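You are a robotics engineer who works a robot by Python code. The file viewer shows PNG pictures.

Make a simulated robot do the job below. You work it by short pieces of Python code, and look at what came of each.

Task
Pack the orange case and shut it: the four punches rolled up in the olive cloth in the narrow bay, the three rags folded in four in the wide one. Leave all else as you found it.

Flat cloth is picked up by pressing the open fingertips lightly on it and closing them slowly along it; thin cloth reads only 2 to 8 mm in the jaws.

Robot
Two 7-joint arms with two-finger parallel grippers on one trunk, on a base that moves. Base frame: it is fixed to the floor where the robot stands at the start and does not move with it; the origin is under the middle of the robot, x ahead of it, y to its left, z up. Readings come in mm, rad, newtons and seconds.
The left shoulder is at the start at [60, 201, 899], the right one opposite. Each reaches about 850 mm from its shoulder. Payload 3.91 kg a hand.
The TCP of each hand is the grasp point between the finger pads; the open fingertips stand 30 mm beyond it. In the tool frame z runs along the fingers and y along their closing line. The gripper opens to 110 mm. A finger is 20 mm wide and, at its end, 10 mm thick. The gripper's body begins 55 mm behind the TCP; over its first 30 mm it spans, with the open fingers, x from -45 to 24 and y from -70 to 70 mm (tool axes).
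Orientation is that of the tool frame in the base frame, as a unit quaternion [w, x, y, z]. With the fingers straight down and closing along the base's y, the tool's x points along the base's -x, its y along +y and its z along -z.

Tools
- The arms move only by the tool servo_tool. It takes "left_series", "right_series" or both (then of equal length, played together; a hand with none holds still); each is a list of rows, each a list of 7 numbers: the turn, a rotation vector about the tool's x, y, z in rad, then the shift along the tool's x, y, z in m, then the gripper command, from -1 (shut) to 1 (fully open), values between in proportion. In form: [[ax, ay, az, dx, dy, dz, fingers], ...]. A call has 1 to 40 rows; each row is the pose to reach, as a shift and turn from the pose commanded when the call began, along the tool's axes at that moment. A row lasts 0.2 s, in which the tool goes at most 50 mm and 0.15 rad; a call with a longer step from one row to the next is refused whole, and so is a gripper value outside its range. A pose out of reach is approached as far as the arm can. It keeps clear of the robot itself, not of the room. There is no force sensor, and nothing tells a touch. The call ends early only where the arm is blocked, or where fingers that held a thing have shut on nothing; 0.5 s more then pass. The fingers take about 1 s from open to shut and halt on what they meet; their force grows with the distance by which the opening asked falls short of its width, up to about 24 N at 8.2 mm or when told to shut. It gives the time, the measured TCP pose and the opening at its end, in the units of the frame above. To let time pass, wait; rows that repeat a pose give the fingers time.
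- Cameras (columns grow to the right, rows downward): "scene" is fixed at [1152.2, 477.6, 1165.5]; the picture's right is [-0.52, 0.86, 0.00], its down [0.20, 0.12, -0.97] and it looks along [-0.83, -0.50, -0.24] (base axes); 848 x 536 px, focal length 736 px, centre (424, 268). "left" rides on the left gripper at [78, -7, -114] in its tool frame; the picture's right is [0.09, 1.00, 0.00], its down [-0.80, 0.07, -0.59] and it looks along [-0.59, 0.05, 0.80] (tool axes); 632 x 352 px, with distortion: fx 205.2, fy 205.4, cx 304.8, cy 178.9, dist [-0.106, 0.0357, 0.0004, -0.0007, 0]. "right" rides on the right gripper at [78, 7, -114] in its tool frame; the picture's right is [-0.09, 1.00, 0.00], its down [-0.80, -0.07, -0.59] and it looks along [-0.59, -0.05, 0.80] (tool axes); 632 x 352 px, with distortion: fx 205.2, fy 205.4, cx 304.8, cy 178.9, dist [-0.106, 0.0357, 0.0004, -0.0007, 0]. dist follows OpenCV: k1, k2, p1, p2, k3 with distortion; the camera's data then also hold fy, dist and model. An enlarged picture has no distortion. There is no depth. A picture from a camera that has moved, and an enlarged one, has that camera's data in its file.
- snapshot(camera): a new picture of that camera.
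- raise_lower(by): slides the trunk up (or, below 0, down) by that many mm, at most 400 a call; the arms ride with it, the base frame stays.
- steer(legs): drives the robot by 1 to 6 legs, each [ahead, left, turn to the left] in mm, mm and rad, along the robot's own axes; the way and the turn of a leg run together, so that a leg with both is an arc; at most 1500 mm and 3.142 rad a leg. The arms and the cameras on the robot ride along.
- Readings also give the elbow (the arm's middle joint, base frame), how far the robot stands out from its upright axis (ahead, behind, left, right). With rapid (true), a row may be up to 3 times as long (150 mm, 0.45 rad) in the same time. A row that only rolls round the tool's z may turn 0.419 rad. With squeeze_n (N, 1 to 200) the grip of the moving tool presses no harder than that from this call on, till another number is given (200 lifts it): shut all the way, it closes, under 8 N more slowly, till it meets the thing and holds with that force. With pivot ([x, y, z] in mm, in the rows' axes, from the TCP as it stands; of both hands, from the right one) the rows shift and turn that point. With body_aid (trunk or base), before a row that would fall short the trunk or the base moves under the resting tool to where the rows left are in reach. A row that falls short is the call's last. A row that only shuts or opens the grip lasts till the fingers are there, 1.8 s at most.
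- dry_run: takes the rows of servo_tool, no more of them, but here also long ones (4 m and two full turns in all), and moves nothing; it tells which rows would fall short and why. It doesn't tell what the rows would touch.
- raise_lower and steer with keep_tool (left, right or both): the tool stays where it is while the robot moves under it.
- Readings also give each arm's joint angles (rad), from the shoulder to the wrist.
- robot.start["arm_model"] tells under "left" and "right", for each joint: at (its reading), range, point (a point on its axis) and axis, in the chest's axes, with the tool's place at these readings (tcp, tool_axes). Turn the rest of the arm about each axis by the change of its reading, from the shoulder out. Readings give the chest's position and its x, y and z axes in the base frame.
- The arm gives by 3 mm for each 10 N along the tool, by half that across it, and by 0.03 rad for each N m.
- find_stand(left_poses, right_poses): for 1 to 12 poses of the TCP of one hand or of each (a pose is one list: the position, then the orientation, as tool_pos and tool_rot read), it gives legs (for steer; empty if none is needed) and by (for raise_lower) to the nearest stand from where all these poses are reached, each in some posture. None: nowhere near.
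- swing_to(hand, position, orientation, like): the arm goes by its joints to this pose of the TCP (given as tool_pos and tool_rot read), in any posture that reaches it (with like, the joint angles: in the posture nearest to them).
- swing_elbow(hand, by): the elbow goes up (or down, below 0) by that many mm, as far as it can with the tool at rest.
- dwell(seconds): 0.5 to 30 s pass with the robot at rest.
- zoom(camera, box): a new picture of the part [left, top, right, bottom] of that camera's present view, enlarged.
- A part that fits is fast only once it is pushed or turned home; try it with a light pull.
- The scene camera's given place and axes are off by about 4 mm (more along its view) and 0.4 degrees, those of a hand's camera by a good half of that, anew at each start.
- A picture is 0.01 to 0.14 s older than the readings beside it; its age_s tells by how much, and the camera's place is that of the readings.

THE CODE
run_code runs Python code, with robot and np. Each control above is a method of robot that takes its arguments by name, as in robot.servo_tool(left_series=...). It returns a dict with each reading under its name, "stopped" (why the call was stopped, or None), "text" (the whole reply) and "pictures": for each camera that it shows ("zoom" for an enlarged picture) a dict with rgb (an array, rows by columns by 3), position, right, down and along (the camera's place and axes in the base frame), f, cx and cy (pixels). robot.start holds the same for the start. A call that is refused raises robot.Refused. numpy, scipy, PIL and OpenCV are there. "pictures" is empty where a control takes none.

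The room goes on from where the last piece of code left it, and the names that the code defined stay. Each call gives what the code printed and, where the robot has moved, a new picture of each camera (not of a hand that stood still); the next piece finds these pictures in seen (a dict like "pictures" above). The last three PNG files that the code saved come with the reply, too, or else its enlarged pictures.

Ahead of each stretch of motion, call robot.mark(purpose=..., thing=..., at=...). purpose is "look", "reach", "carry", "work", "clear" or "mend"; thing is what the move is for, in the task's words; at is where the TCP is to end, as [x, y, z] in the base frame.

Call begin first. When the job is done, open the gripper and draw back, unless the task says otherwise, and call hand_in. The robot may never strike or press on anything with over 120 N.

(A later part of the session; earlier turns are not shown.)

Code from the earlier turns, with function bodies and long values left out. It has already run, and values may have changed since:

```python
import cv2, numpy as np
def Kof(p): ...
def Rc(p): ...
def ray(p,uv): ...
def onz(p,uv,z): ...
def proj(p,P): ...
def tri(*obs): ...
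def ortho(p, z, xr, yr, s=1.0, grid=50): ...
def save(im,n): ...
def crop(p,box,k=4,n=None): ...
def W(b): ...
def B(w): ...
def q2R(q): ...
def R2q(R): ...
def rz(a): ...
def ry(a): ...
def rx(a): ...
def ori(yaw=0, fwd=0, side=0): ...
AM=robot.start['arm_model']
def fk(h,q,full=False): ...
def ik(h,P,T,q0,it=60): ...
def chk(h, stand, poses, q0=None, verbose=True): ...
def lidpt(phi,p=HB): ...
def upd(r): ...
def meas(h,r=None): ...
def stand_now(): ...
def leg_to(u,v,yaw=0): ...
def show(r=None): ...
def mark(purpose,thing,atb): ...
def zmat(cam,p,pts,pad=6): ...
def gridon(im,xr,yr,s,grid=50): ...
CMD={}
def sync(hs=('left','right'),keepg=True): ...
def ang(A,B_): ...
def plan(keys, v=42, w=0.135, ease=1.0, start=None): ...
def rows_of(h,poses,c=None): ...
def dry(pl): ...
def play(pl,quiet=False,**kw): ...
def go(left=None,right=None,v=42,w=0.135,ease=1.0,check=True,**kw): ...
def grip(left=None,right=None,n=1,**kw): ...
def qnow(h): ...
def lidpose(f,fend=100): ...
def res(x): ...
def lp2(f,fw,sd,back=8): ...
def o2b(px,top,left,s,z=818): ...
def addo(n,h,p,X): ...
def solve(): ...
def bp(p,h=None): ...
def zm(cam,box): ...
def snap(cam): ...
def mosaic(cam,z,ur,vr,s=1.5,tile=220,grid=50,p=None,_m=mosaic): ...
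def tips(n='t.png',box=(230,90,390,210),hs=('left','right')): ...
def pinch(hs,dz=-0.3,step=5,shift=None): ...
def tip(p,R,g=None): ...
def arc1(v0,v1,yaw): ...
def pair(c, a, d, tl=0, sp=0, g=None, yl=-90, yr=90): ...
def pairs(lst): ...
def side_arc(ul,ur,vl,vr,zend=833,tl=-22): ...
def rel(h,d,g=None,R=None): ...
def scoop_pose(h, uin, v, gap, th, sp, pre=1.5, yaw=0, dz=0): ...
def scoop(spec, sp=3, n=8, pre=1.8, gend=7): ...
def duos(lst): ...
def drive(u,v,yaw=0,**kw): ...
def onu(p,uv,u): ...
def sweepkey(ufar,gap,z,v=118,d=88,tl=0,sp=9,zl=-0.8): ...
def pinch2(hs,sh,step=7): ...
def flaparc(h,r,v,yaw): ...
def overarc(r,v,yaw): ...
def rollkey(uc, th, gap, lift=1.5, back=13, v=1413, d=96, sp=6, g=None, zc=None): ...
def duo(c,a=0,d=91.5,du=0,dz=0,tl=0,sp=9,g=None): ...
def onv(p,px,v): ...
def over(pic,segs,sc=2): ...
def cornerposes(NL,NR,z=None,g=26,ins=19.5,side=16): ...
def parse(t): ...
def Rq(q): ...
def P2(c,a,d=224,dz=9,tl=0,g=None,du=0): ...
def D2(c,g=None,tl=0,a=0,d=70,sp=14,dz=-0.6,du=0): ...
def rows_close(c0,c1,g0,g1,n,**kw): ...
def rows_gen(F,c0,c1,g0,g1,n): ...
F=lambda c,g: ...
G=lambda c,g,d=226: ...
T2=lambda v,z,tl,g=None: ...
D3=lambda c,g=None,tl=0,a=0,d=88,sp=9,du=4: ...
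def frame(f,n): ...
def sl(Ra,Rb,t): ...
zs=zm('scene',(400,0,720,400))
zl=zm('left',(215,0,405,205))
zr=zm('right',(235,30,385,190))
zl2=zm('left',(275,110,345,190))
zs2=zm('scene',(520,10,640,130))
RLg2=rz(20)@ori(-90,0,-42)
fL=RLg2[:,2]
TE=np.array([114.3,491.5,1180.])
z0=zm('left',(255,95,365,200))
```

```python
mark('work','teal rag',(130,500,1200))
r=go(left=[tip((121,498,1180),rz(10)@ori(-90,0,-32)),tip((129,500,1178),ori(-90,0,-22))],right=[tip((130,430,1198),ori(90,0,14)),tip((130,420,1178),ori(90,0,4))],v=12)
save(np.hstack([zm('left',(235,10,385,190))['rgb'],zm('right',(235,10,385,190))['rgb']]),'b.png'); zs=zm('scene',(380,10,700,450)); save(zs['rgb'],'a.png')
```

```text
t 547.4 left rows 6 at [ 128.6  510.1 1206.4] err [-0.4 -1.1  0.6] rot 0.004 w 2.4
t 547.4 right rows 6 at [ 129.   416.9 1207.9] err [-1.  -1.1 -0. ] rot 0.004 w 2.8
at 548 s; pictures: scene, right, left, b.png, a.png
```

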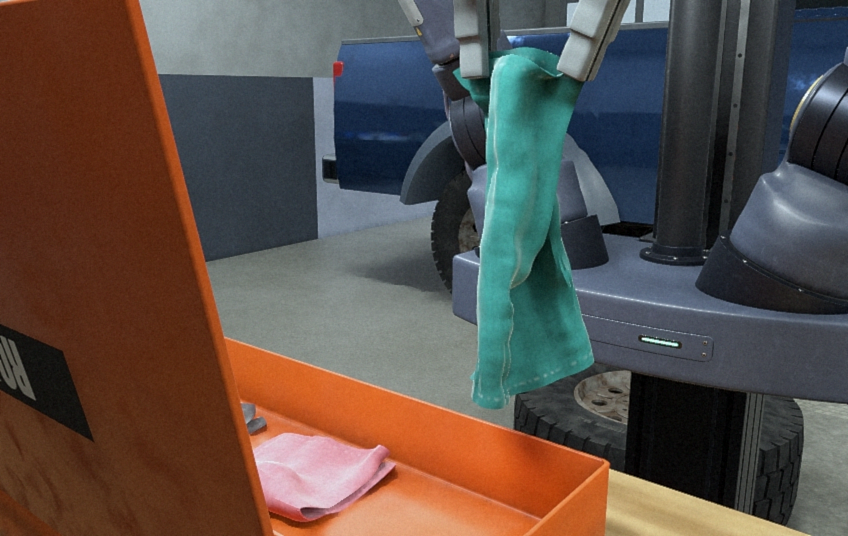

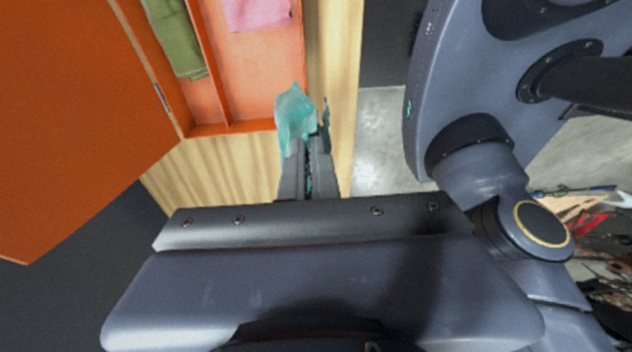

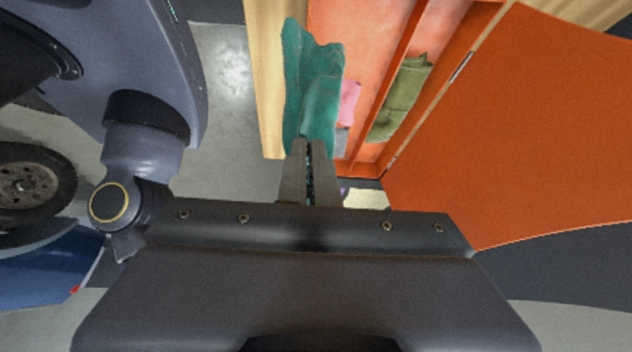

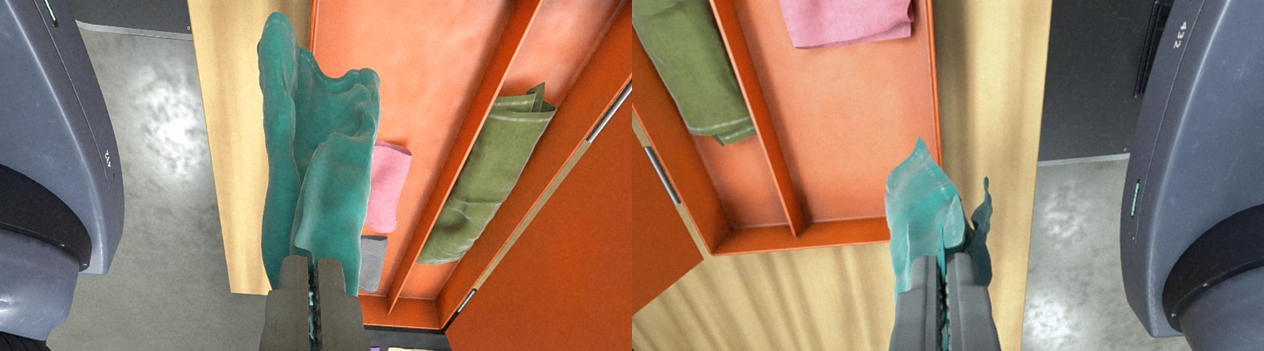

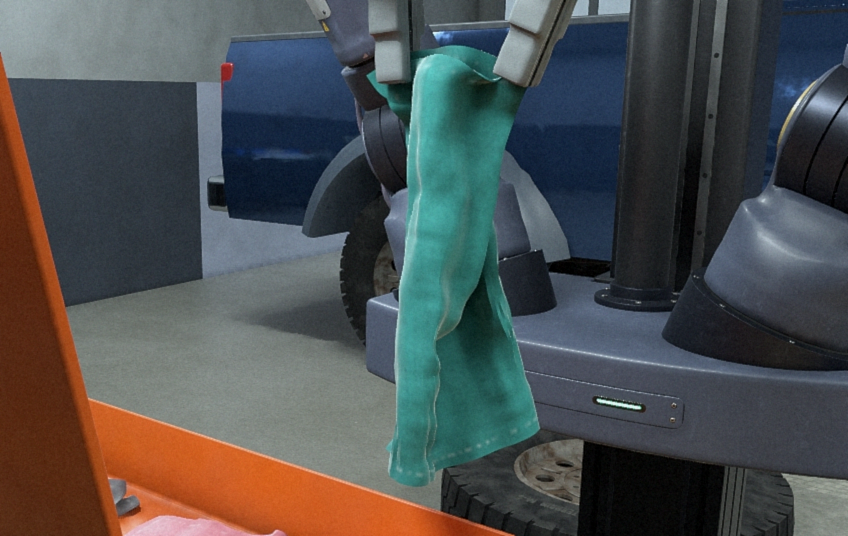

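```python
def Q2(c,a=90,d=222,tl=0,g=None,dz=0,du=0,spl=0,spr=0):
    # right hand as usual, left hand half a turn round (its camera inward)
    Z=rz(a); c=np.array(c,float); dl=Z@[du/2,d/2,0]+[0,0,dz/2]
    return tip(c+dl,Z@ry(-tl)@ori(-270,0,-spl),g),tip(c-dl,Z@ry(-tl)@ori(90,0,spr),g)
def Q2s(L): return dict(left=[l for l,r in L],right=[r for l,r in L])
ql=qnow('left'); qr=qnow('right'); print(ql,qr, AM['left']['range'] if 'range' in AM['left'] else '')
for st in ((-345,800,1133),(-345,950,1133),(-345,700,1133)):
    print('stand',st)
    K=Q2s([Q2((130,790,1150)),Q2((95,790,1075)),Q2((95,930,920),tl=-10),Q2((95,812,832),tl=-30),Q2((95,812,832),tl=0)])
    q0=np.array(ql).copy(); q0[6]=-2.4
    for h,q in (('left',q0),('right',np.r_[qr[:6],-2.2])):
        o=chk(h,st,[x[:2] for x in K[h]],q,verbose=False); print(h,np.round(np.array(o)[:,[0,2]],2).tolist())
print('overhang grasp')
for st in ((-560,870,1133),(-520,870,1000),(-600,870,1000)):
  for tl in (90,75):
    K=duos([dict(c=(-15,870,822),d=100,sp=4,tl=tl),dict(c=(0,870,900),d=100,sp=4,tl=60),dict(c=(0,870,1100),d=100,sp=4,tl=10)])
    for h,q in (('left',ql),('right',qr)):
        o=chk(h,st,[x[:2] for x in K[h]],q,verbose=False); print(st,tl,h,np.round(np.array(o)[:,[0,2,3]],2).tolist())
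```

```text
[-0.129, 0.182, 0.333, 1.737, -0.033, 1.215, -1.107] [-0.072, 0.45, 0.803, 1.58, -0.501, 1.484, -0.609] [[-2.25147, 2.25147], [-1.46608, 2.05949], [-2.56563, 2.56563], [0.03491, 2.6529], [-2.86234, 2.86234], [-2.00713, 2.00713], [-3.00197, 3.00197]]
stand (-345, 800, 1133)
left [[0.0, 0.59], [0.0, 0.78], [0.0, 0.37], [0.0, 0.45], [0.0, 0.6]]
right [[0.0, 0.26], [0.0, 0.5], [0.0, 0.52], [0.0, 0.51], [0.0, 0.73]]
stand (-345, 950, 1133)
left [[0.0, 0.5], [0.0, 0.73], [0.0, 0.56], [0.0, 0.69], [0.0, 0.79]]
right [[0.0, 0.29], [0.0, 0.48], [0.0, 0.66], [0.0, 0.73], [0.0, 0.65]]
stand (-345, 700, 1133)
left [[0.0, 0.62], [0.0, 0.62], [0.0, 0.4], [0.0, 0.43], [0.0, 0.44]]
right [[32.99, 0.02], [0.0, 0.44], [202.0, 0.02], [83.44, 0.02], [0.0, 0.57]]
overhang grasp
(-560, 870, 1133) 90 left [[0.0, 0.21, 1.73], [0.0, 0.64, 2.02], [0.0, 0.9, 1.29]]
(-560, 870, 1133) 90 right [[0.0, 0.15, 1.73], [0.0, 0.12, 2.02], [0.0, 0.6, 1.29]]
(-560, 870, 1133) 75 left [[0.0, 0.38, 1.87], [0.0, 0.64, 2.02], [0.0, 0.9, 1.29]]
(-560, 870, 1133) 75 right [[0.0, 0.26, 1.87], [0.0, 0.13, 2.02], [0.0, 0.6, 1.29]]
(-520, 870, 1000) 90 left [[0.0, 0.44, 2.16], [0.0, 0.41, 2.21], [0.0, 0.53, 1.12]]
(-520, 870, 1000) 90 right [[0.0, 0.45, 2.16], [0.0, 0.41, 2.21], [0.0, 0.53, 1.11]]
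(-520, 870, 1000) 75 left [[0.0, 0.2, 2.24], [0.0, 0.43, 2.21], [0.0, 0.52, 1.12]]
(-520, 870, 1000) 75 right [[0.0, 0.19, 2.24], [0.0, 0.43, 2.21], [0.0, 0.52, 1.11]]
(-600, 870, 1000) 90 left [[0.0, 0.48, 1.94], [0.0, 0.7, 1.95], [0.0, 0.4, 0.66]]
(-600, 870, 1000) 90 right [[0.0, 0.3, 1.94], [0.0, 0.42, 1.95], [0.0, 0.37, 0.66]]
(-600, 870, 1000) 75 left [[0.0, 0.59, 2.01], [0.0, 0.7, 1.95], [0.0, 0.4, 0.66]]
(-600, 870, 1000) 75 right [[0.0, 0.08, 2.01], [0.0, 0.45, 1.95], [0.0, 0.37, 0.66]]
at 548 s; pictures: none, as the robot has not moved
```

```python
mark('mend','teal rag',(140,505,1255))
RR3=ori(90,0,26)
r=go(left=[tip((120,486,1160),rz(6)@ori(-90,0,-34))],right=[tip((130,424,1180),RR3)],v=14)
r=go(left=[tip((120,488,1162),rz(6)@ori(-90,0,-34),24),tip((124,508,1190),ori(-90,0,-38),28),tip((140,488,1222),ori(-90,0,-40),28)],v=[2,16,16],ease=0.5)
zs=zm('scene',(440,0,660,150)); save(zs['rgb'],'a.png'); zl=zm('left',(255,90,365,205)); save(zl['rgb'],'b.png')
```

```text
t 549.9 left rows 5 at [ 117.8  501.7 1185.5] err [-0.4 -1.   0.6] rot 0.001 w 2.4
t 549.9 right rows 5 at [ 129.   409.9 1207.3] err [-1.  -0.9  0.3] rot 0.003 w 2.8
t 553.2 left rows 8 at [ 139.8  507.  1245. ] err [-0.2 -0.3  0. ] rot 0.003 w 27.4
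at 554 s; pictures: scene, right, left, a.png, b.png
```

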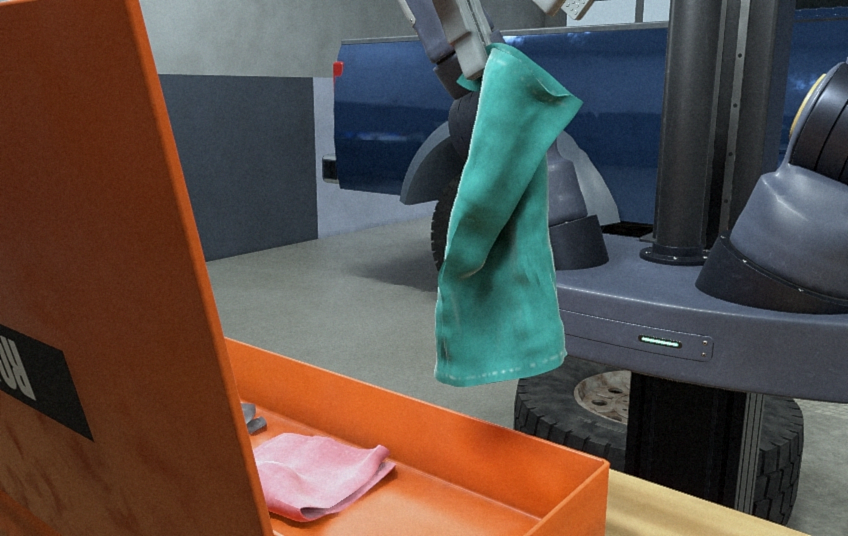

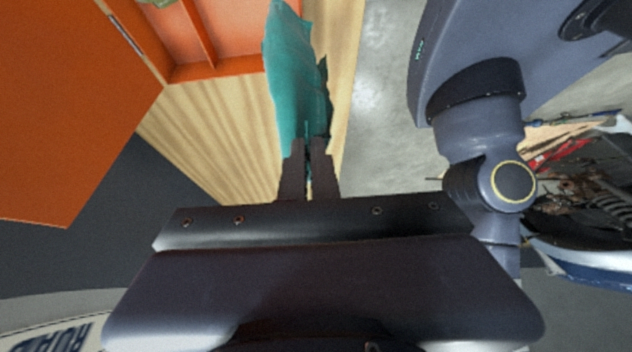

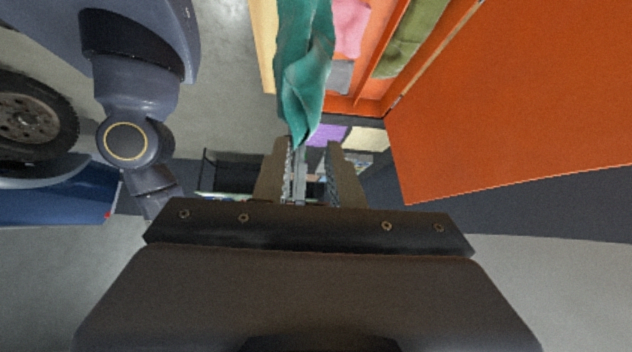

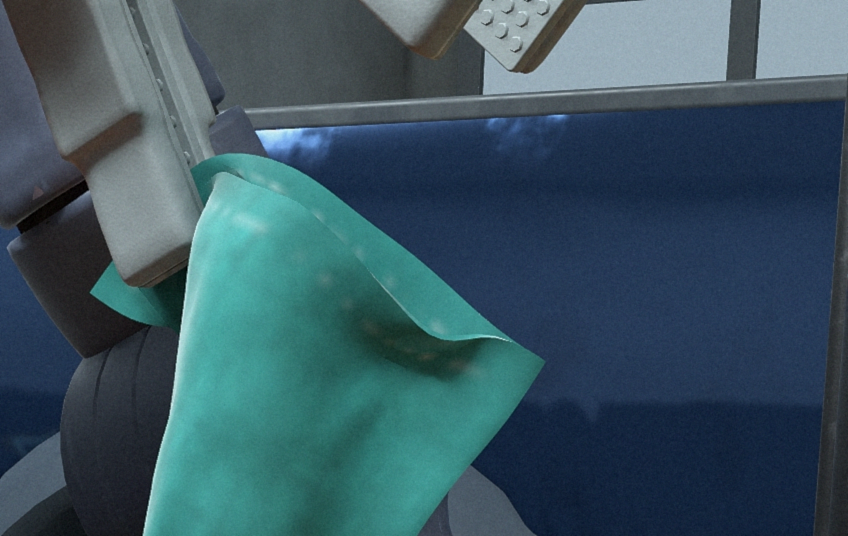

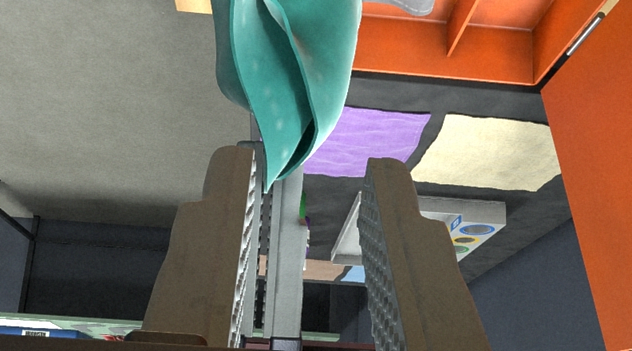

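```python
zl=zm('left',(260,55,350,155)); save(zl['rgb'],'b.png')
```

```text
at 554 s; pictures: b.png
```

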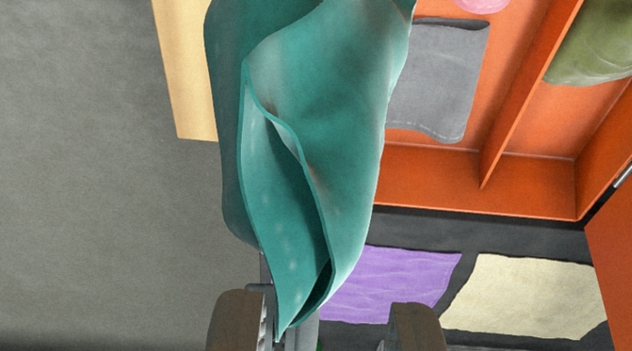

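```python
def match(p1,c1,p2,c2,n=60):
    def dens(c):
        c=np.array(c,float); s=np.r_[0,np.cumsum(np.linalg.norm(np.diff(c,axis=0),axis=1))]; t=np.linspace(0,s[-1],n); return np.c_[np.interp(t,s,c[:,0]),np.interp(t,s,c[:,1])]
    D=dens(c2); out=[]
    for q in c1:
        R_=[tri((p1,q),(p2,tuple(d))) for d in D]; i=int(np.argmin([r_[1][0] for r_ in R_])); out.append(np.r_[np.round(R_[i][0],1),R_[i][1][0]])
    return np.array(out)
print('far ply'); print(match(zs,[(222,173),(260,186),(310,210),(350,248),(395,300),(440,336),(500,338)],zl,[(250,78),(265,110),(295,135),(305,175),(322,220),(332,270),(325,300),(300,322)]))
print('near ply'); print(match(zs,[(230,153),(280,163),(330,192),(390,238),(450,295),(500,335),(545,361)],zl,[(244,62),(240,110),(238,160),(245,205),(262,245),(274,290),(278,340)]))
print('bias',proj(zs,CMD['right'][0]+30*CMD['right'][1][:,2]))
```

```text
far ply
[[ 140.3  432.2 1193.1    0.2]
 [ 143.7  443.6 1190.1    0.2]
 [ 142.7  454.8 1185.2    0.2]
 [ 139.5  462.3 1177.9    0.2]
 [ 133.5  469.6 1167.8    0.3]
 [ 128.7  477.1 1161.1    0.1]
 [ 121.1  486.6 1160.6    0.2]]
near ply
[[ 128.6  426.6 1197.5    0.4]
 [ 127.8  438.1 1195.5    0. ]
 [ 125.6  448.8 1189.6    0.1]
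 [ 120.1  460.2 1180.3    0.1]
 [ 115.6  471.9 1169.1    0. ]
 [ 115.8  483.6 1161.4    0.2]
 [ 116.9  494.4 1156.3    0.1]]
bias [[214.9 242. ]]
at 554 s; pictures: none, as the robot has not moved
```

```python
RLi=rz(12)@ori(-90,0,-33); fL=RLi[:,2]; yL=RLi[:,1]
Eg=np.array([142.3,458.,1187.]); Ti=Eg+15*fL+(11-3.5)*yL
print(Ti, yL)
r=go(left=[tip(Ti-32*fL,RLi,22),tip(Ti-19*fL,RLi,22)],v=[14,8])
zl=zm('left',(265,95,355,185)); save(zl['rgb'],'b.png'); zs=zm('scene',(450,0,610,130)); save(zs['rgb'],'a.png')
```

```text
[ 151.3  451.6 1174.4] [ 1.   0.2 -0. ]
t 555.6 left rows 6 at [ 145.5  476.9 1215.5] err [-0.3 -0.8 -0. ] rot 0.003 w 21.4
at 556 s; pictures: scene, left, b.png, a.png
```

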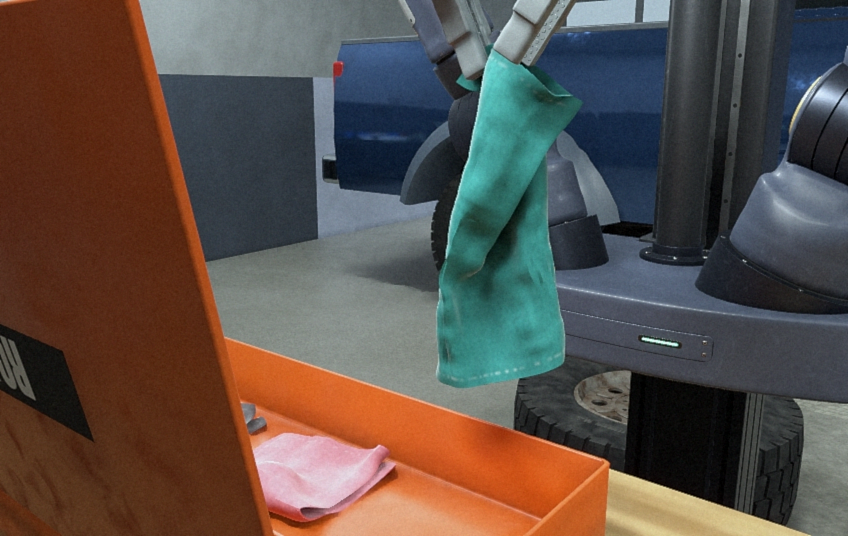

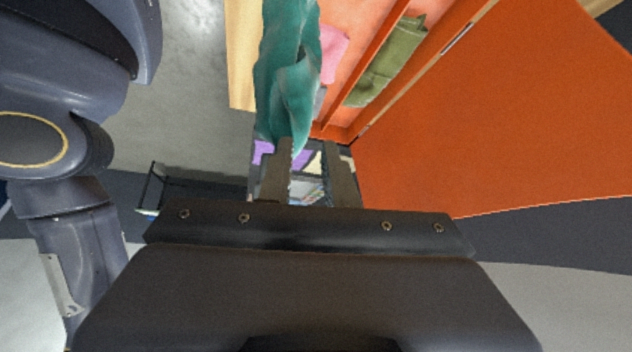

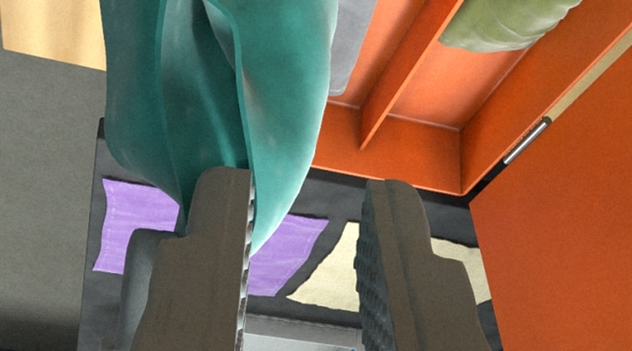

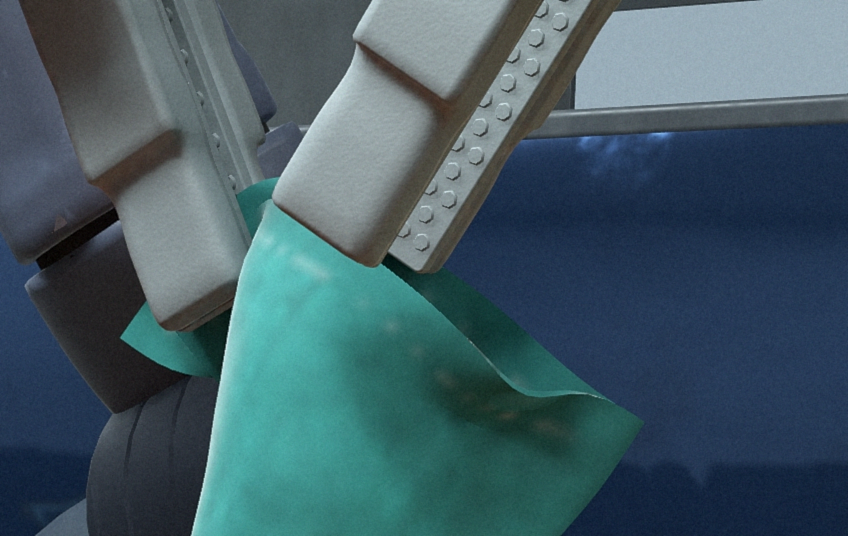

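```python
import linecache
show()
print(CMD['left'][0],CMD['left'][2],CMD['right'][0],CMD['right'][2])
print(Ti,fL,RLi)
s=snap('scene'); 
c=proj(s,[[140,435,1100]])[0]; print(c)
z1=zm('scene',(c[0]-110,c[1]-110,c[0]+110,c[1]+130)); save(z1['rgb'],'a.png')
zl=zm('left',(230,90,390,210)); zr=zm('right',(230,90,390,210)); save(np.hstack([zl['rgb'],zr['rgb']]),'b.png')
save(np.vstack([snap('left')['rgb'],snap('right')['rgb']]),'c.png')
```

```text
t 555.6 stopped None stand [-257.9  444.  1132.6   -0.2]
  left [ 145.5  476.9 1215.5] z [0.12, -0.53, -0.84] y [0.98, 0.21, 0.0] w 21.4 q [-0.133, 0.173, 0.326, 1.777, 0.103, 1.004, -0.981]
  right [ 129.1  409.6 1207.2] z [0.0, 0.44, -0.9] y [-1.0, 0.0, -0.0] w 2.8 q [0.265, 0.312, 0.909, 1.731, -0.178, 1.157, -0.892]
[ 145.8  477.7 1215.5] 22.0 [ 130.   410.8 1207. ] 0.0
[ 151.3  451.6 1174.4] [ 0.1 -0.5 -0.8] [[-0.2  1.   0.1]
 [ 0.8  0.2 -0.5]
 [-0.5 -0.  -0.8]]
[494.1 176.8]
at 556 s; pictures: a.png, b.png, c.png
```

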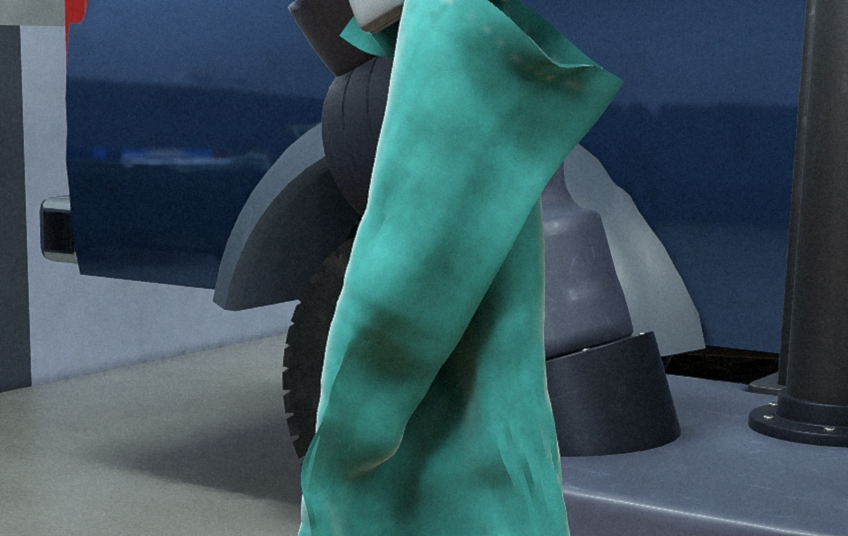

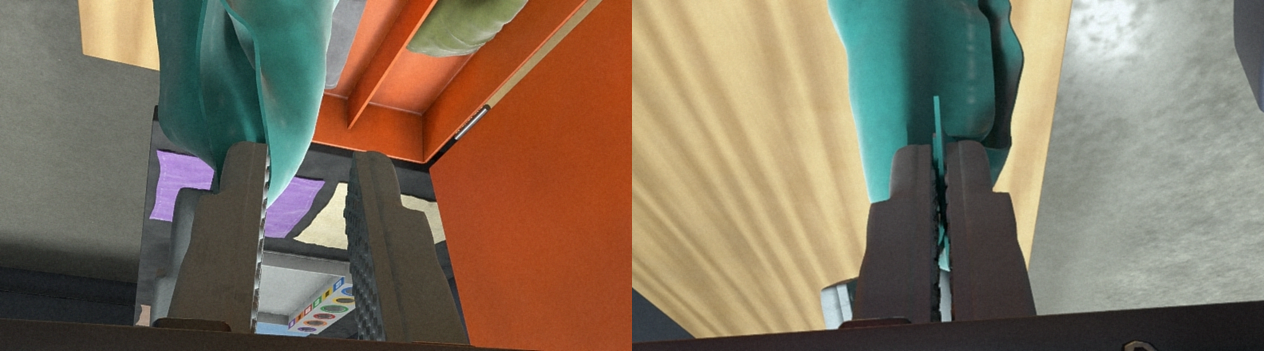

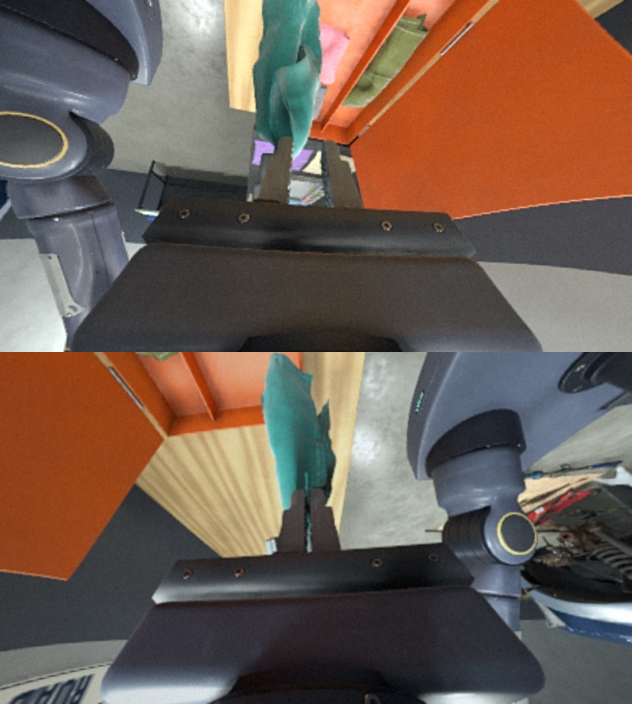

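```python
c=proj(s,[[140,440,1175]])[0]; print(c)
z1=zm('scene',(c[0]-70,c[1]-45,c[0]+70,c[1]+45)); save(z1['rgb'],'a.png')
zl=zm('left',(240,20,380,170)); save(zl['rgb'],'b.png'); print(zl['rgb'].shape)
save(s['rgb'],'c.png')
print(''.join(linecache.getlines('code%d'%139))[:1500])
```

```text
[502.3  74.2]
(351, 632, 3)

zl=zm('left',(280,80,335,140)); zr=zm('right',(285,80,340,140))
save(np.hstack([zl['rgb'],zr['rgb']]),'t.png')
at 556 s; pictures: a.png, b.png, c.png
```

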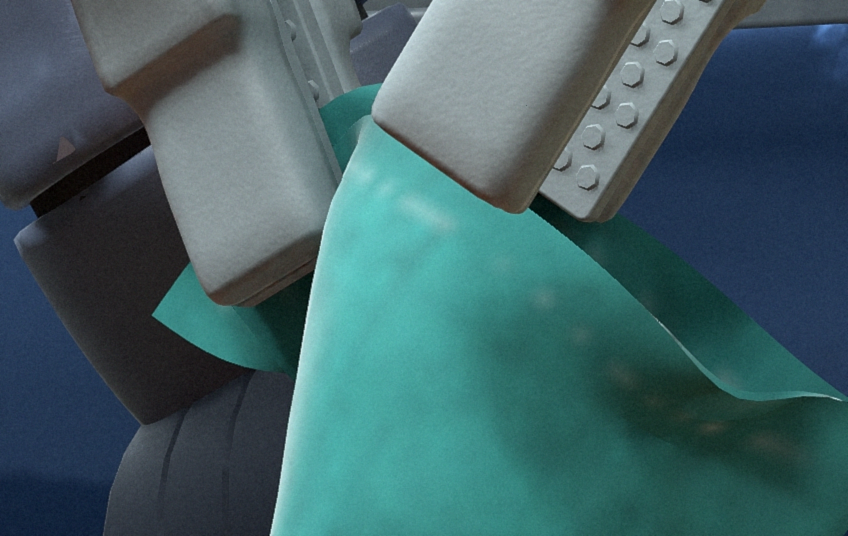

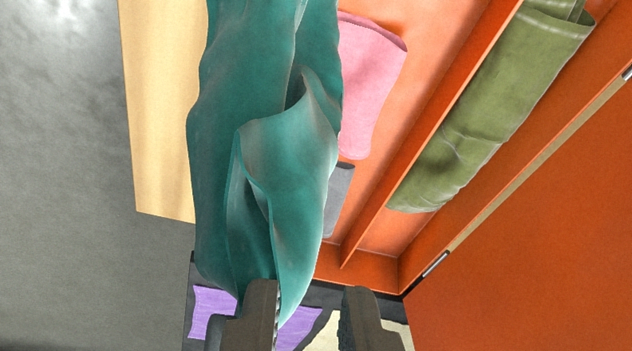

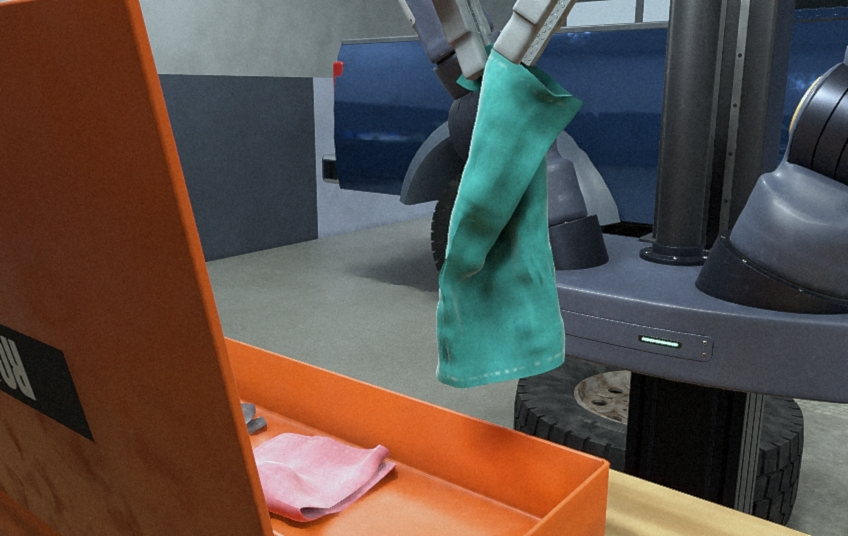

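```python
mark('mend','teal rag',Ti-30*fL)
T2=Ti-2.8*yL
r=go(left=[tip(T2-17.5*fL,RLi,22),tip(T2-8*fL,RLi,22),tip(T2,RLi,22)],v=[2.5,5,5],ease=0.5)
zl=zm('left',(255,70,365,190)); save(zl['rgb'],'b.png'); zs=zm('scene',(440,15,600,130)); save(zs['rgb'],'a.png')
```

```text
t 557.2 left rows 6 at [ 145.7  467.5 1200.5] err [0.5 0.6 0.9] rot 0.002 w 20.9
at 558 s; pictures: scene, left, b.png, a.png
```

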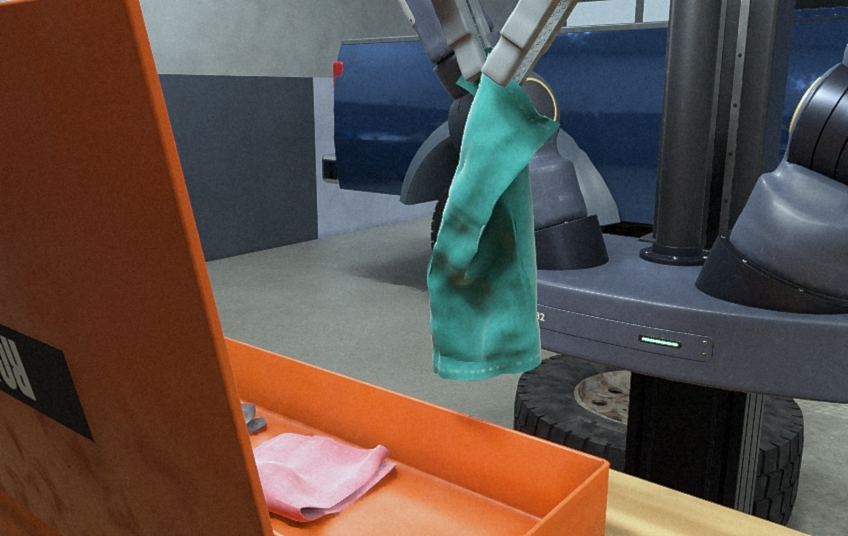

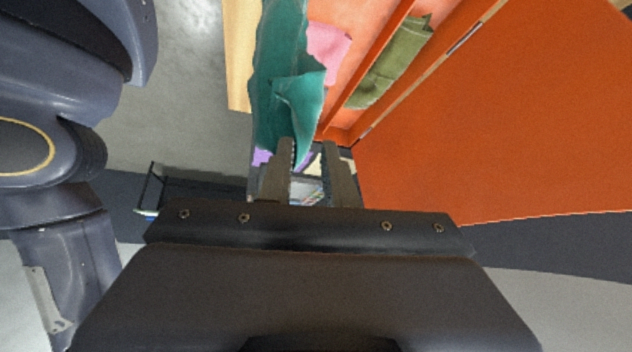

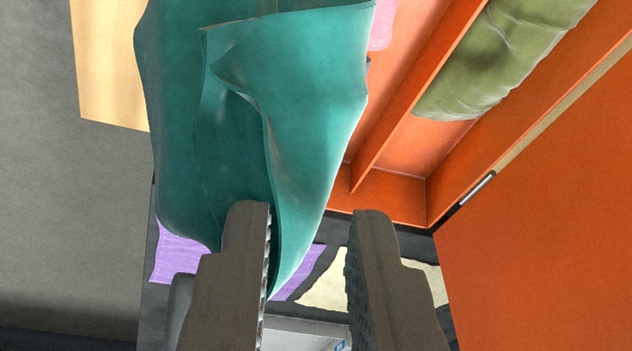

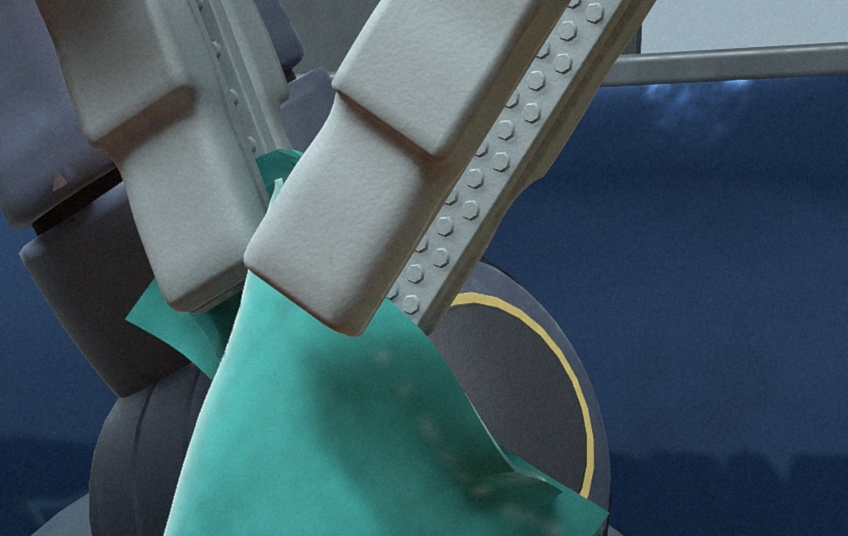

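```python
zl=zm('left',(270,110,330,175)); save(zl['rgb'],'b.png')
zr=zm('right',(270,100,350,190)); save(zr['rgb'],'c.png')
print(match(zs,[(390,298),(430,340),(460,390),(500,445)],zl,[(345,0),(352,100),(358,200),(350,300)]))
for P in (T2+10*RLi[:,0]-10.5*yL,T2-10*RLi[:,0]-10.5*yL): print(P,proj(zs,[P]),proj(zl,[P]))
```

```text
[[ 149.1  454.6 1171.3    0.2]
 [ 146.5  460.4 1165.1    0.2]
 [ 144.4  464.5 1157.9    0. ]
 [ 142.   469.1 1151.1    1.8]]
[ 136.6  457.  1169. ] [[446.  315.3]] [[277.3 135.5]]
[ 140.1  440.6 1179.9] [[345.3 243.5]] [[271.1 257.6]]
at 560 s; pictures: b.png, c.png
```

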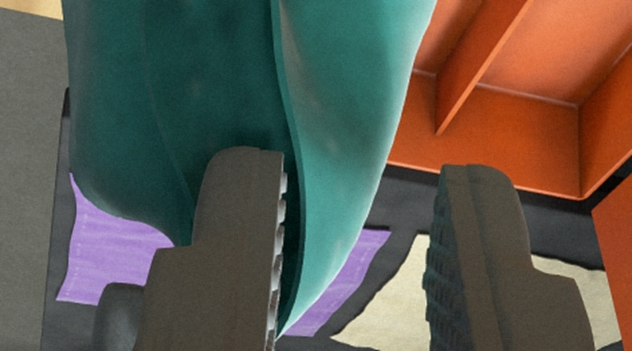

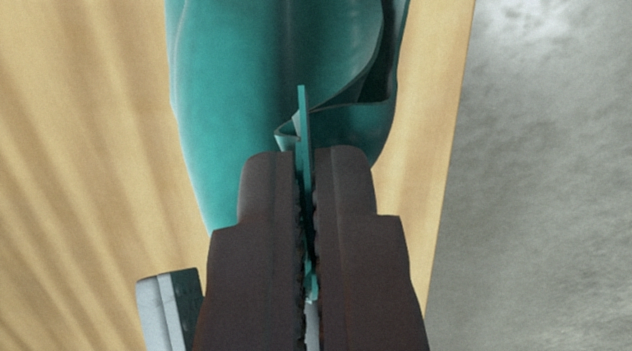

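```python
T3=T2+4.5*fL-6.5*yL
L=[tip(T2+(T3-T2)*t,RLi,g) for t,g in ((0.3,20),(0.55,15),(0.8,9),(1.0,0))]
r=play({'left':L})
r=grip(left=0)
zl=zm('left',(270,100,340,175)); save(zl['rgb'],'b.png'); zs=zm('scene',(440,15,600,130)); save(zs['rgb'],'a.png')
```

```text
t 561.1 left rows 4 at [ 139.4  463.7 1196. ] err [0.  0.5 0.2] rot 0.005 w 1.8
t 561.5 left rows 1 at [ 139.4  463.8 1196.1] err [0.  0.6 0.3] rot 0.005 w 1.8
at 562 s; pictures: scene, left, b.png, a.png
```

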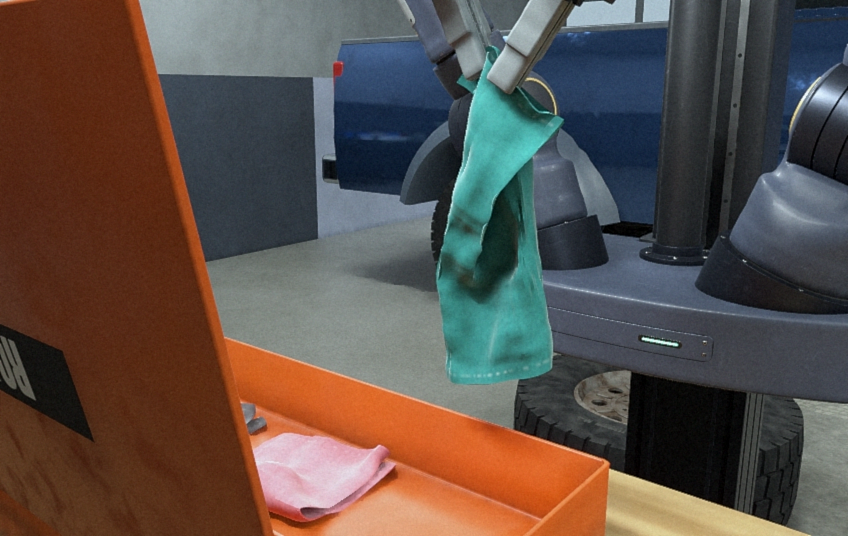

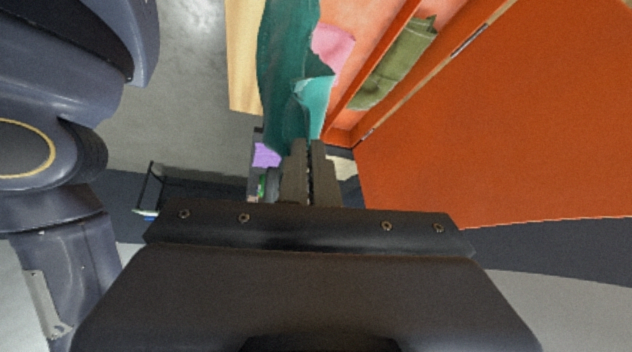

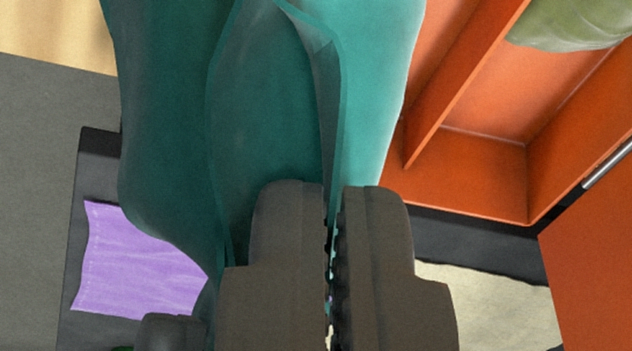

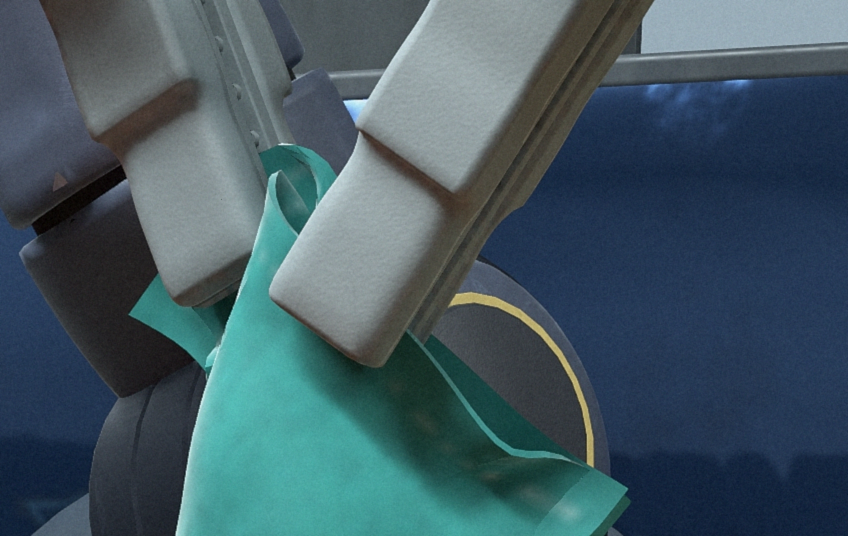

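```python
mark('work','teal rag',(124,372,1213))
r=go(right=[tip((128,412,1181),RR3),tip((125,396,1184),RR3)],v=6,squeeze_n=4)
zs=zm('scene',(410,10,600,140)); save(zs['rgb'],'a.png'); zr=zm('right',(270,100,350,190)); zl=zm('left',(270,100,350,190)); save(np.hstack([zl['rgb'],zr['rgb']]),'b.png'); show()
```

```text
t 564.0 right rows 7 at [ 125.1  383.1 1210.7] err [ 0.1  0.2 -0.3] rot 0.006 w 3.2
t 564.0 stopped None stand [-257.9  444.  1132.6   -0.2]
  left [ 137.1  460.9 1195.9] z [0.11, -0.54, -0.84] y [0.98, 0.21, -0.0] w 1.9 q [-0.154, 0.194, 0.337, 1.838, 0.096, 0.923, -0.956]
  right [ 125.1  383.1 1210.7] z [0.0, 0.44, -0.9] y [-1.0, 0.0, -0.0] w 3.2 q [0.365, 0.243, 0.918, 1.752, -0.108, 1.182, -0.997]
at 565 s; pictures: scene, right, a.png, b.png
```

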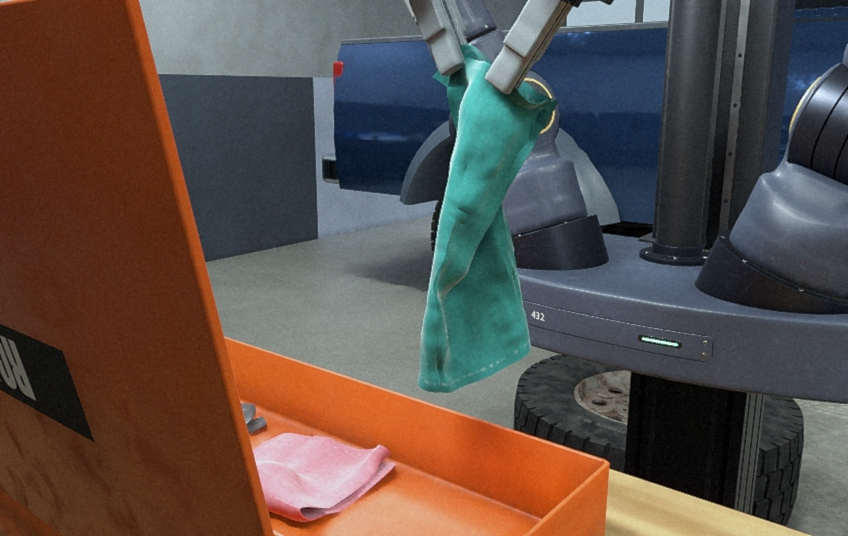

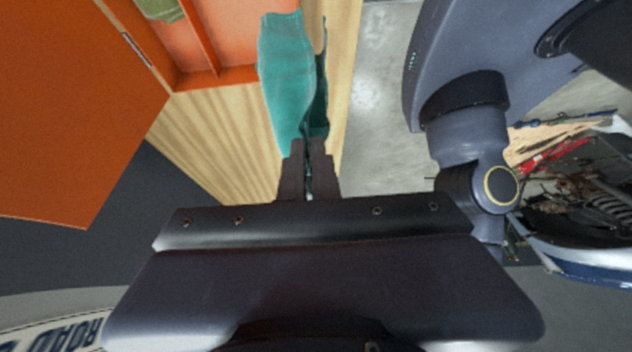

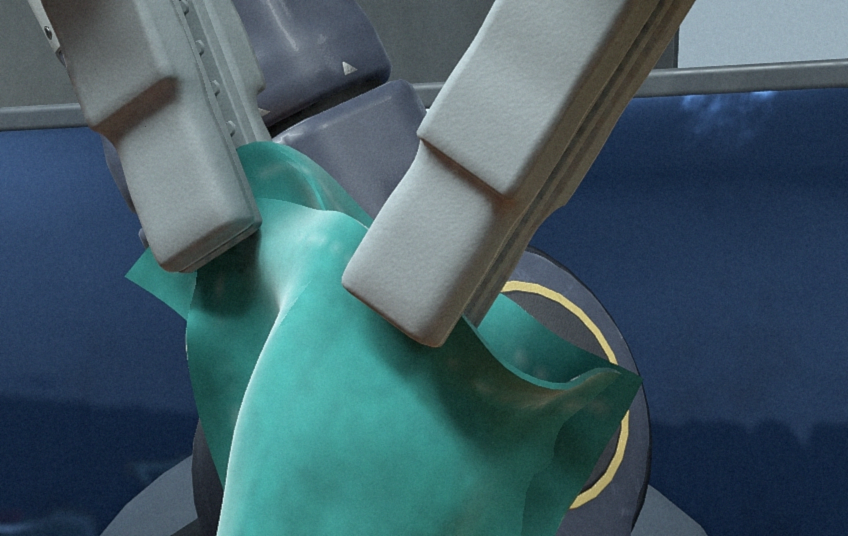

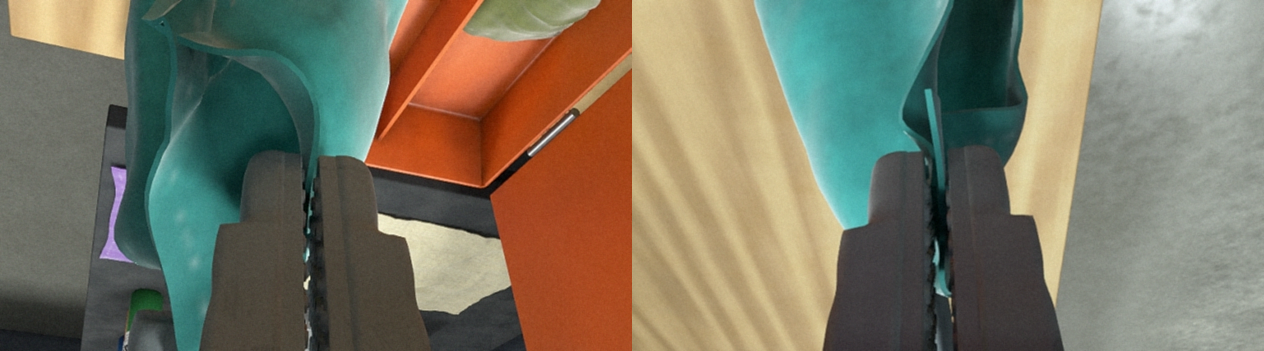

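```python
r=go(right=[tip((122,383,1186),RR3)],v=4,squeeze_n=3,ease=0.5)
zs=zm('scene',(400,10,590,140)); save(zs['rgb'],'a.png'); zr=zm('right',(270,100,350,190)); zl=zm('left',(270,100,350,190)); save(np.hstack([zl['rgb'],zr['rgb']]),'b.png'); show()
```

```text
t 569.3 right rows 5 at [ 121.5  369.8 1212.8] err [-0.5 -0.  -0.2] rot 0.006 w 2.9
t 569.3 stopped None stand [-257.9  444.  1132.6   -0.2]
  left [ 137.2  460.7 1195.9] z [0.11, -0.54, -0.84] y [0.98, 0.21, -0.0] w 1.9 q [-0.154, 0.194, 0.337, 1.838, 0.096, 0.922, -0.956]
  right [ 121.5  369.8 1212.8] z [0.0, 0.44, -0.9] y [-1.0, 0.0, -0.0] w 2.9 q [0.414, 0.201, 0.918, 1.765, -0.07, 1.199, -1.054]
at 570 s; pictures: scene, right, a.png, b.png
```

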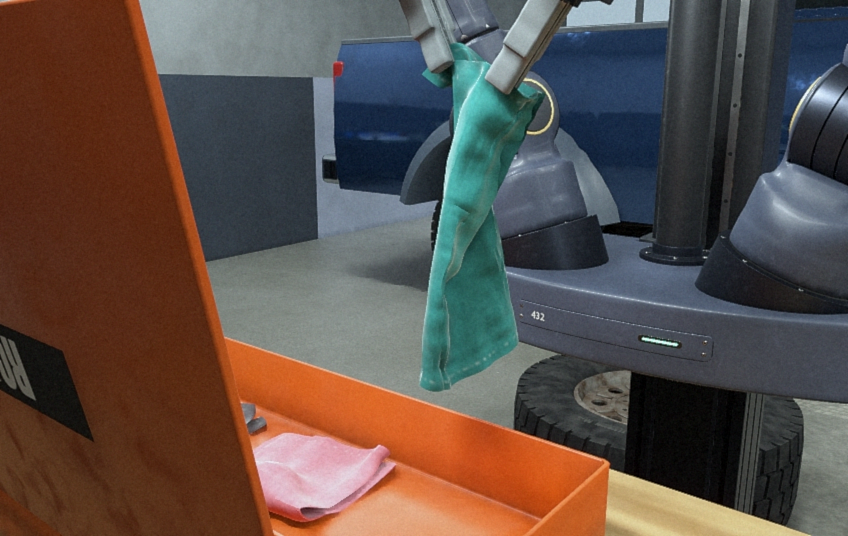

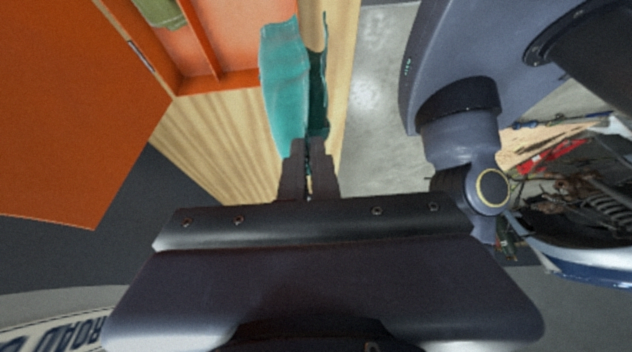

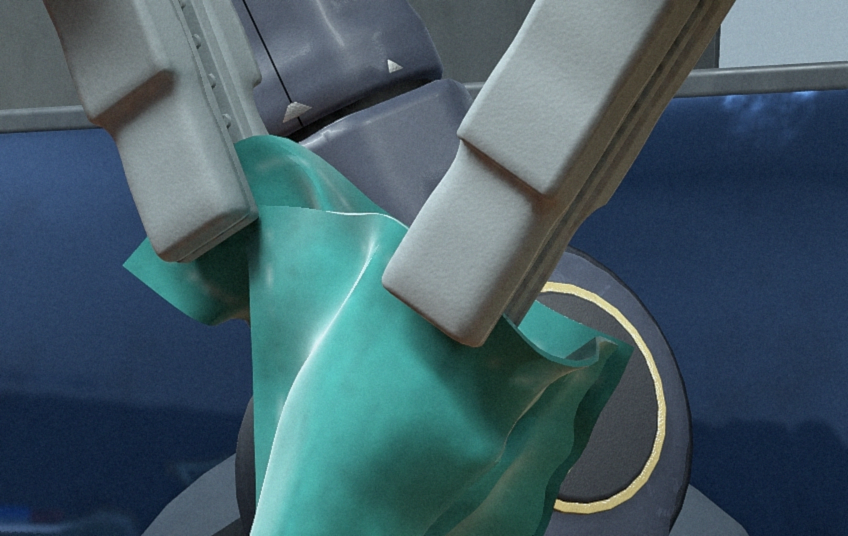

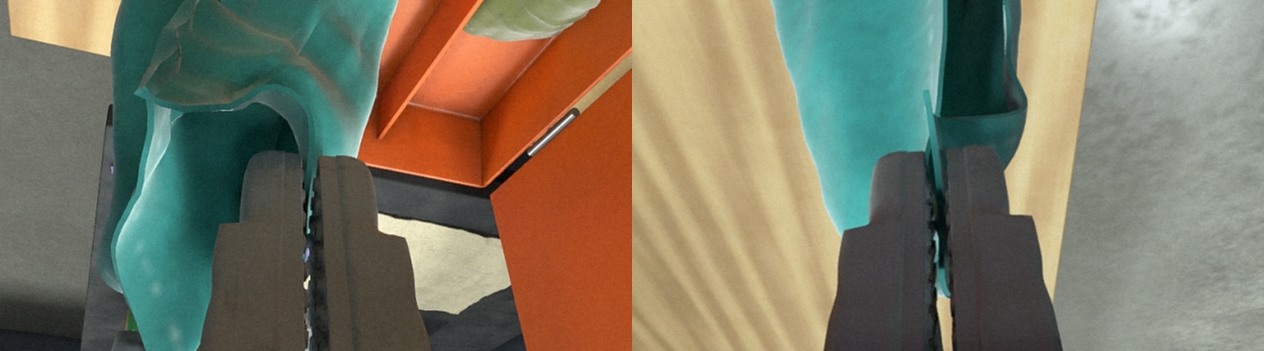

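```python
print(AM['left'].keys()); print(AM['left']['range'] if 'range' in AM['left'] else '')
ql=qnow('left'); qr=qnow('right')
def book(t,c=(135,425,1175),d1=170):
    # t=0 now, t=1 open
    return None
KR=[tip((116,368,1187),rz(-4)@ori(90,0,24)),tip((88,385,1183),rz(-35)@ori(90,0,12)),tip((62,410,1178),rz(-68)@ori(90,0,0)),tip((50,425,1175),rz(-90)@ori(90,0,-8))]
KL=[tip((146,448,1171),rz(15)@ori(-90,0,-32)),tip((180,452,1173),rz(40)@ori(-90,0,-20)),tip((208,440,1175),rz(70)@ori(-90,0,-8))]
KL.append(Q2((135,425,1175),a=-90,d=170,spl=8)[0])
print(np.round(KL[-2][1],2),np.round(KL[-1][1],2),sep='\n')
```

```text
dict_keys(['at', 'range', 'point', 'axis', 'slides', 'tcp', 'tool_axes'])
[[-2.25147, 2.25147], [-1.46608, 2.05949], [-2.56563, 2.56563], [0.03491, 2.6529], [-2.86234, 2.86234], [-2.00713, 2.00713], [-3.00197, 3.00197]]
[[-0.9  0.3  0.1]
 [ 0.3  0.9 -0.1]
 [-0.1 -0.  -1. ]]
[[-1.  -0.  -0.1]
 [-0.   1.  -0. ]
 [ 0.1  0.  -1. ]]
at 570 s; pictures: none, as the robot has not moved
```

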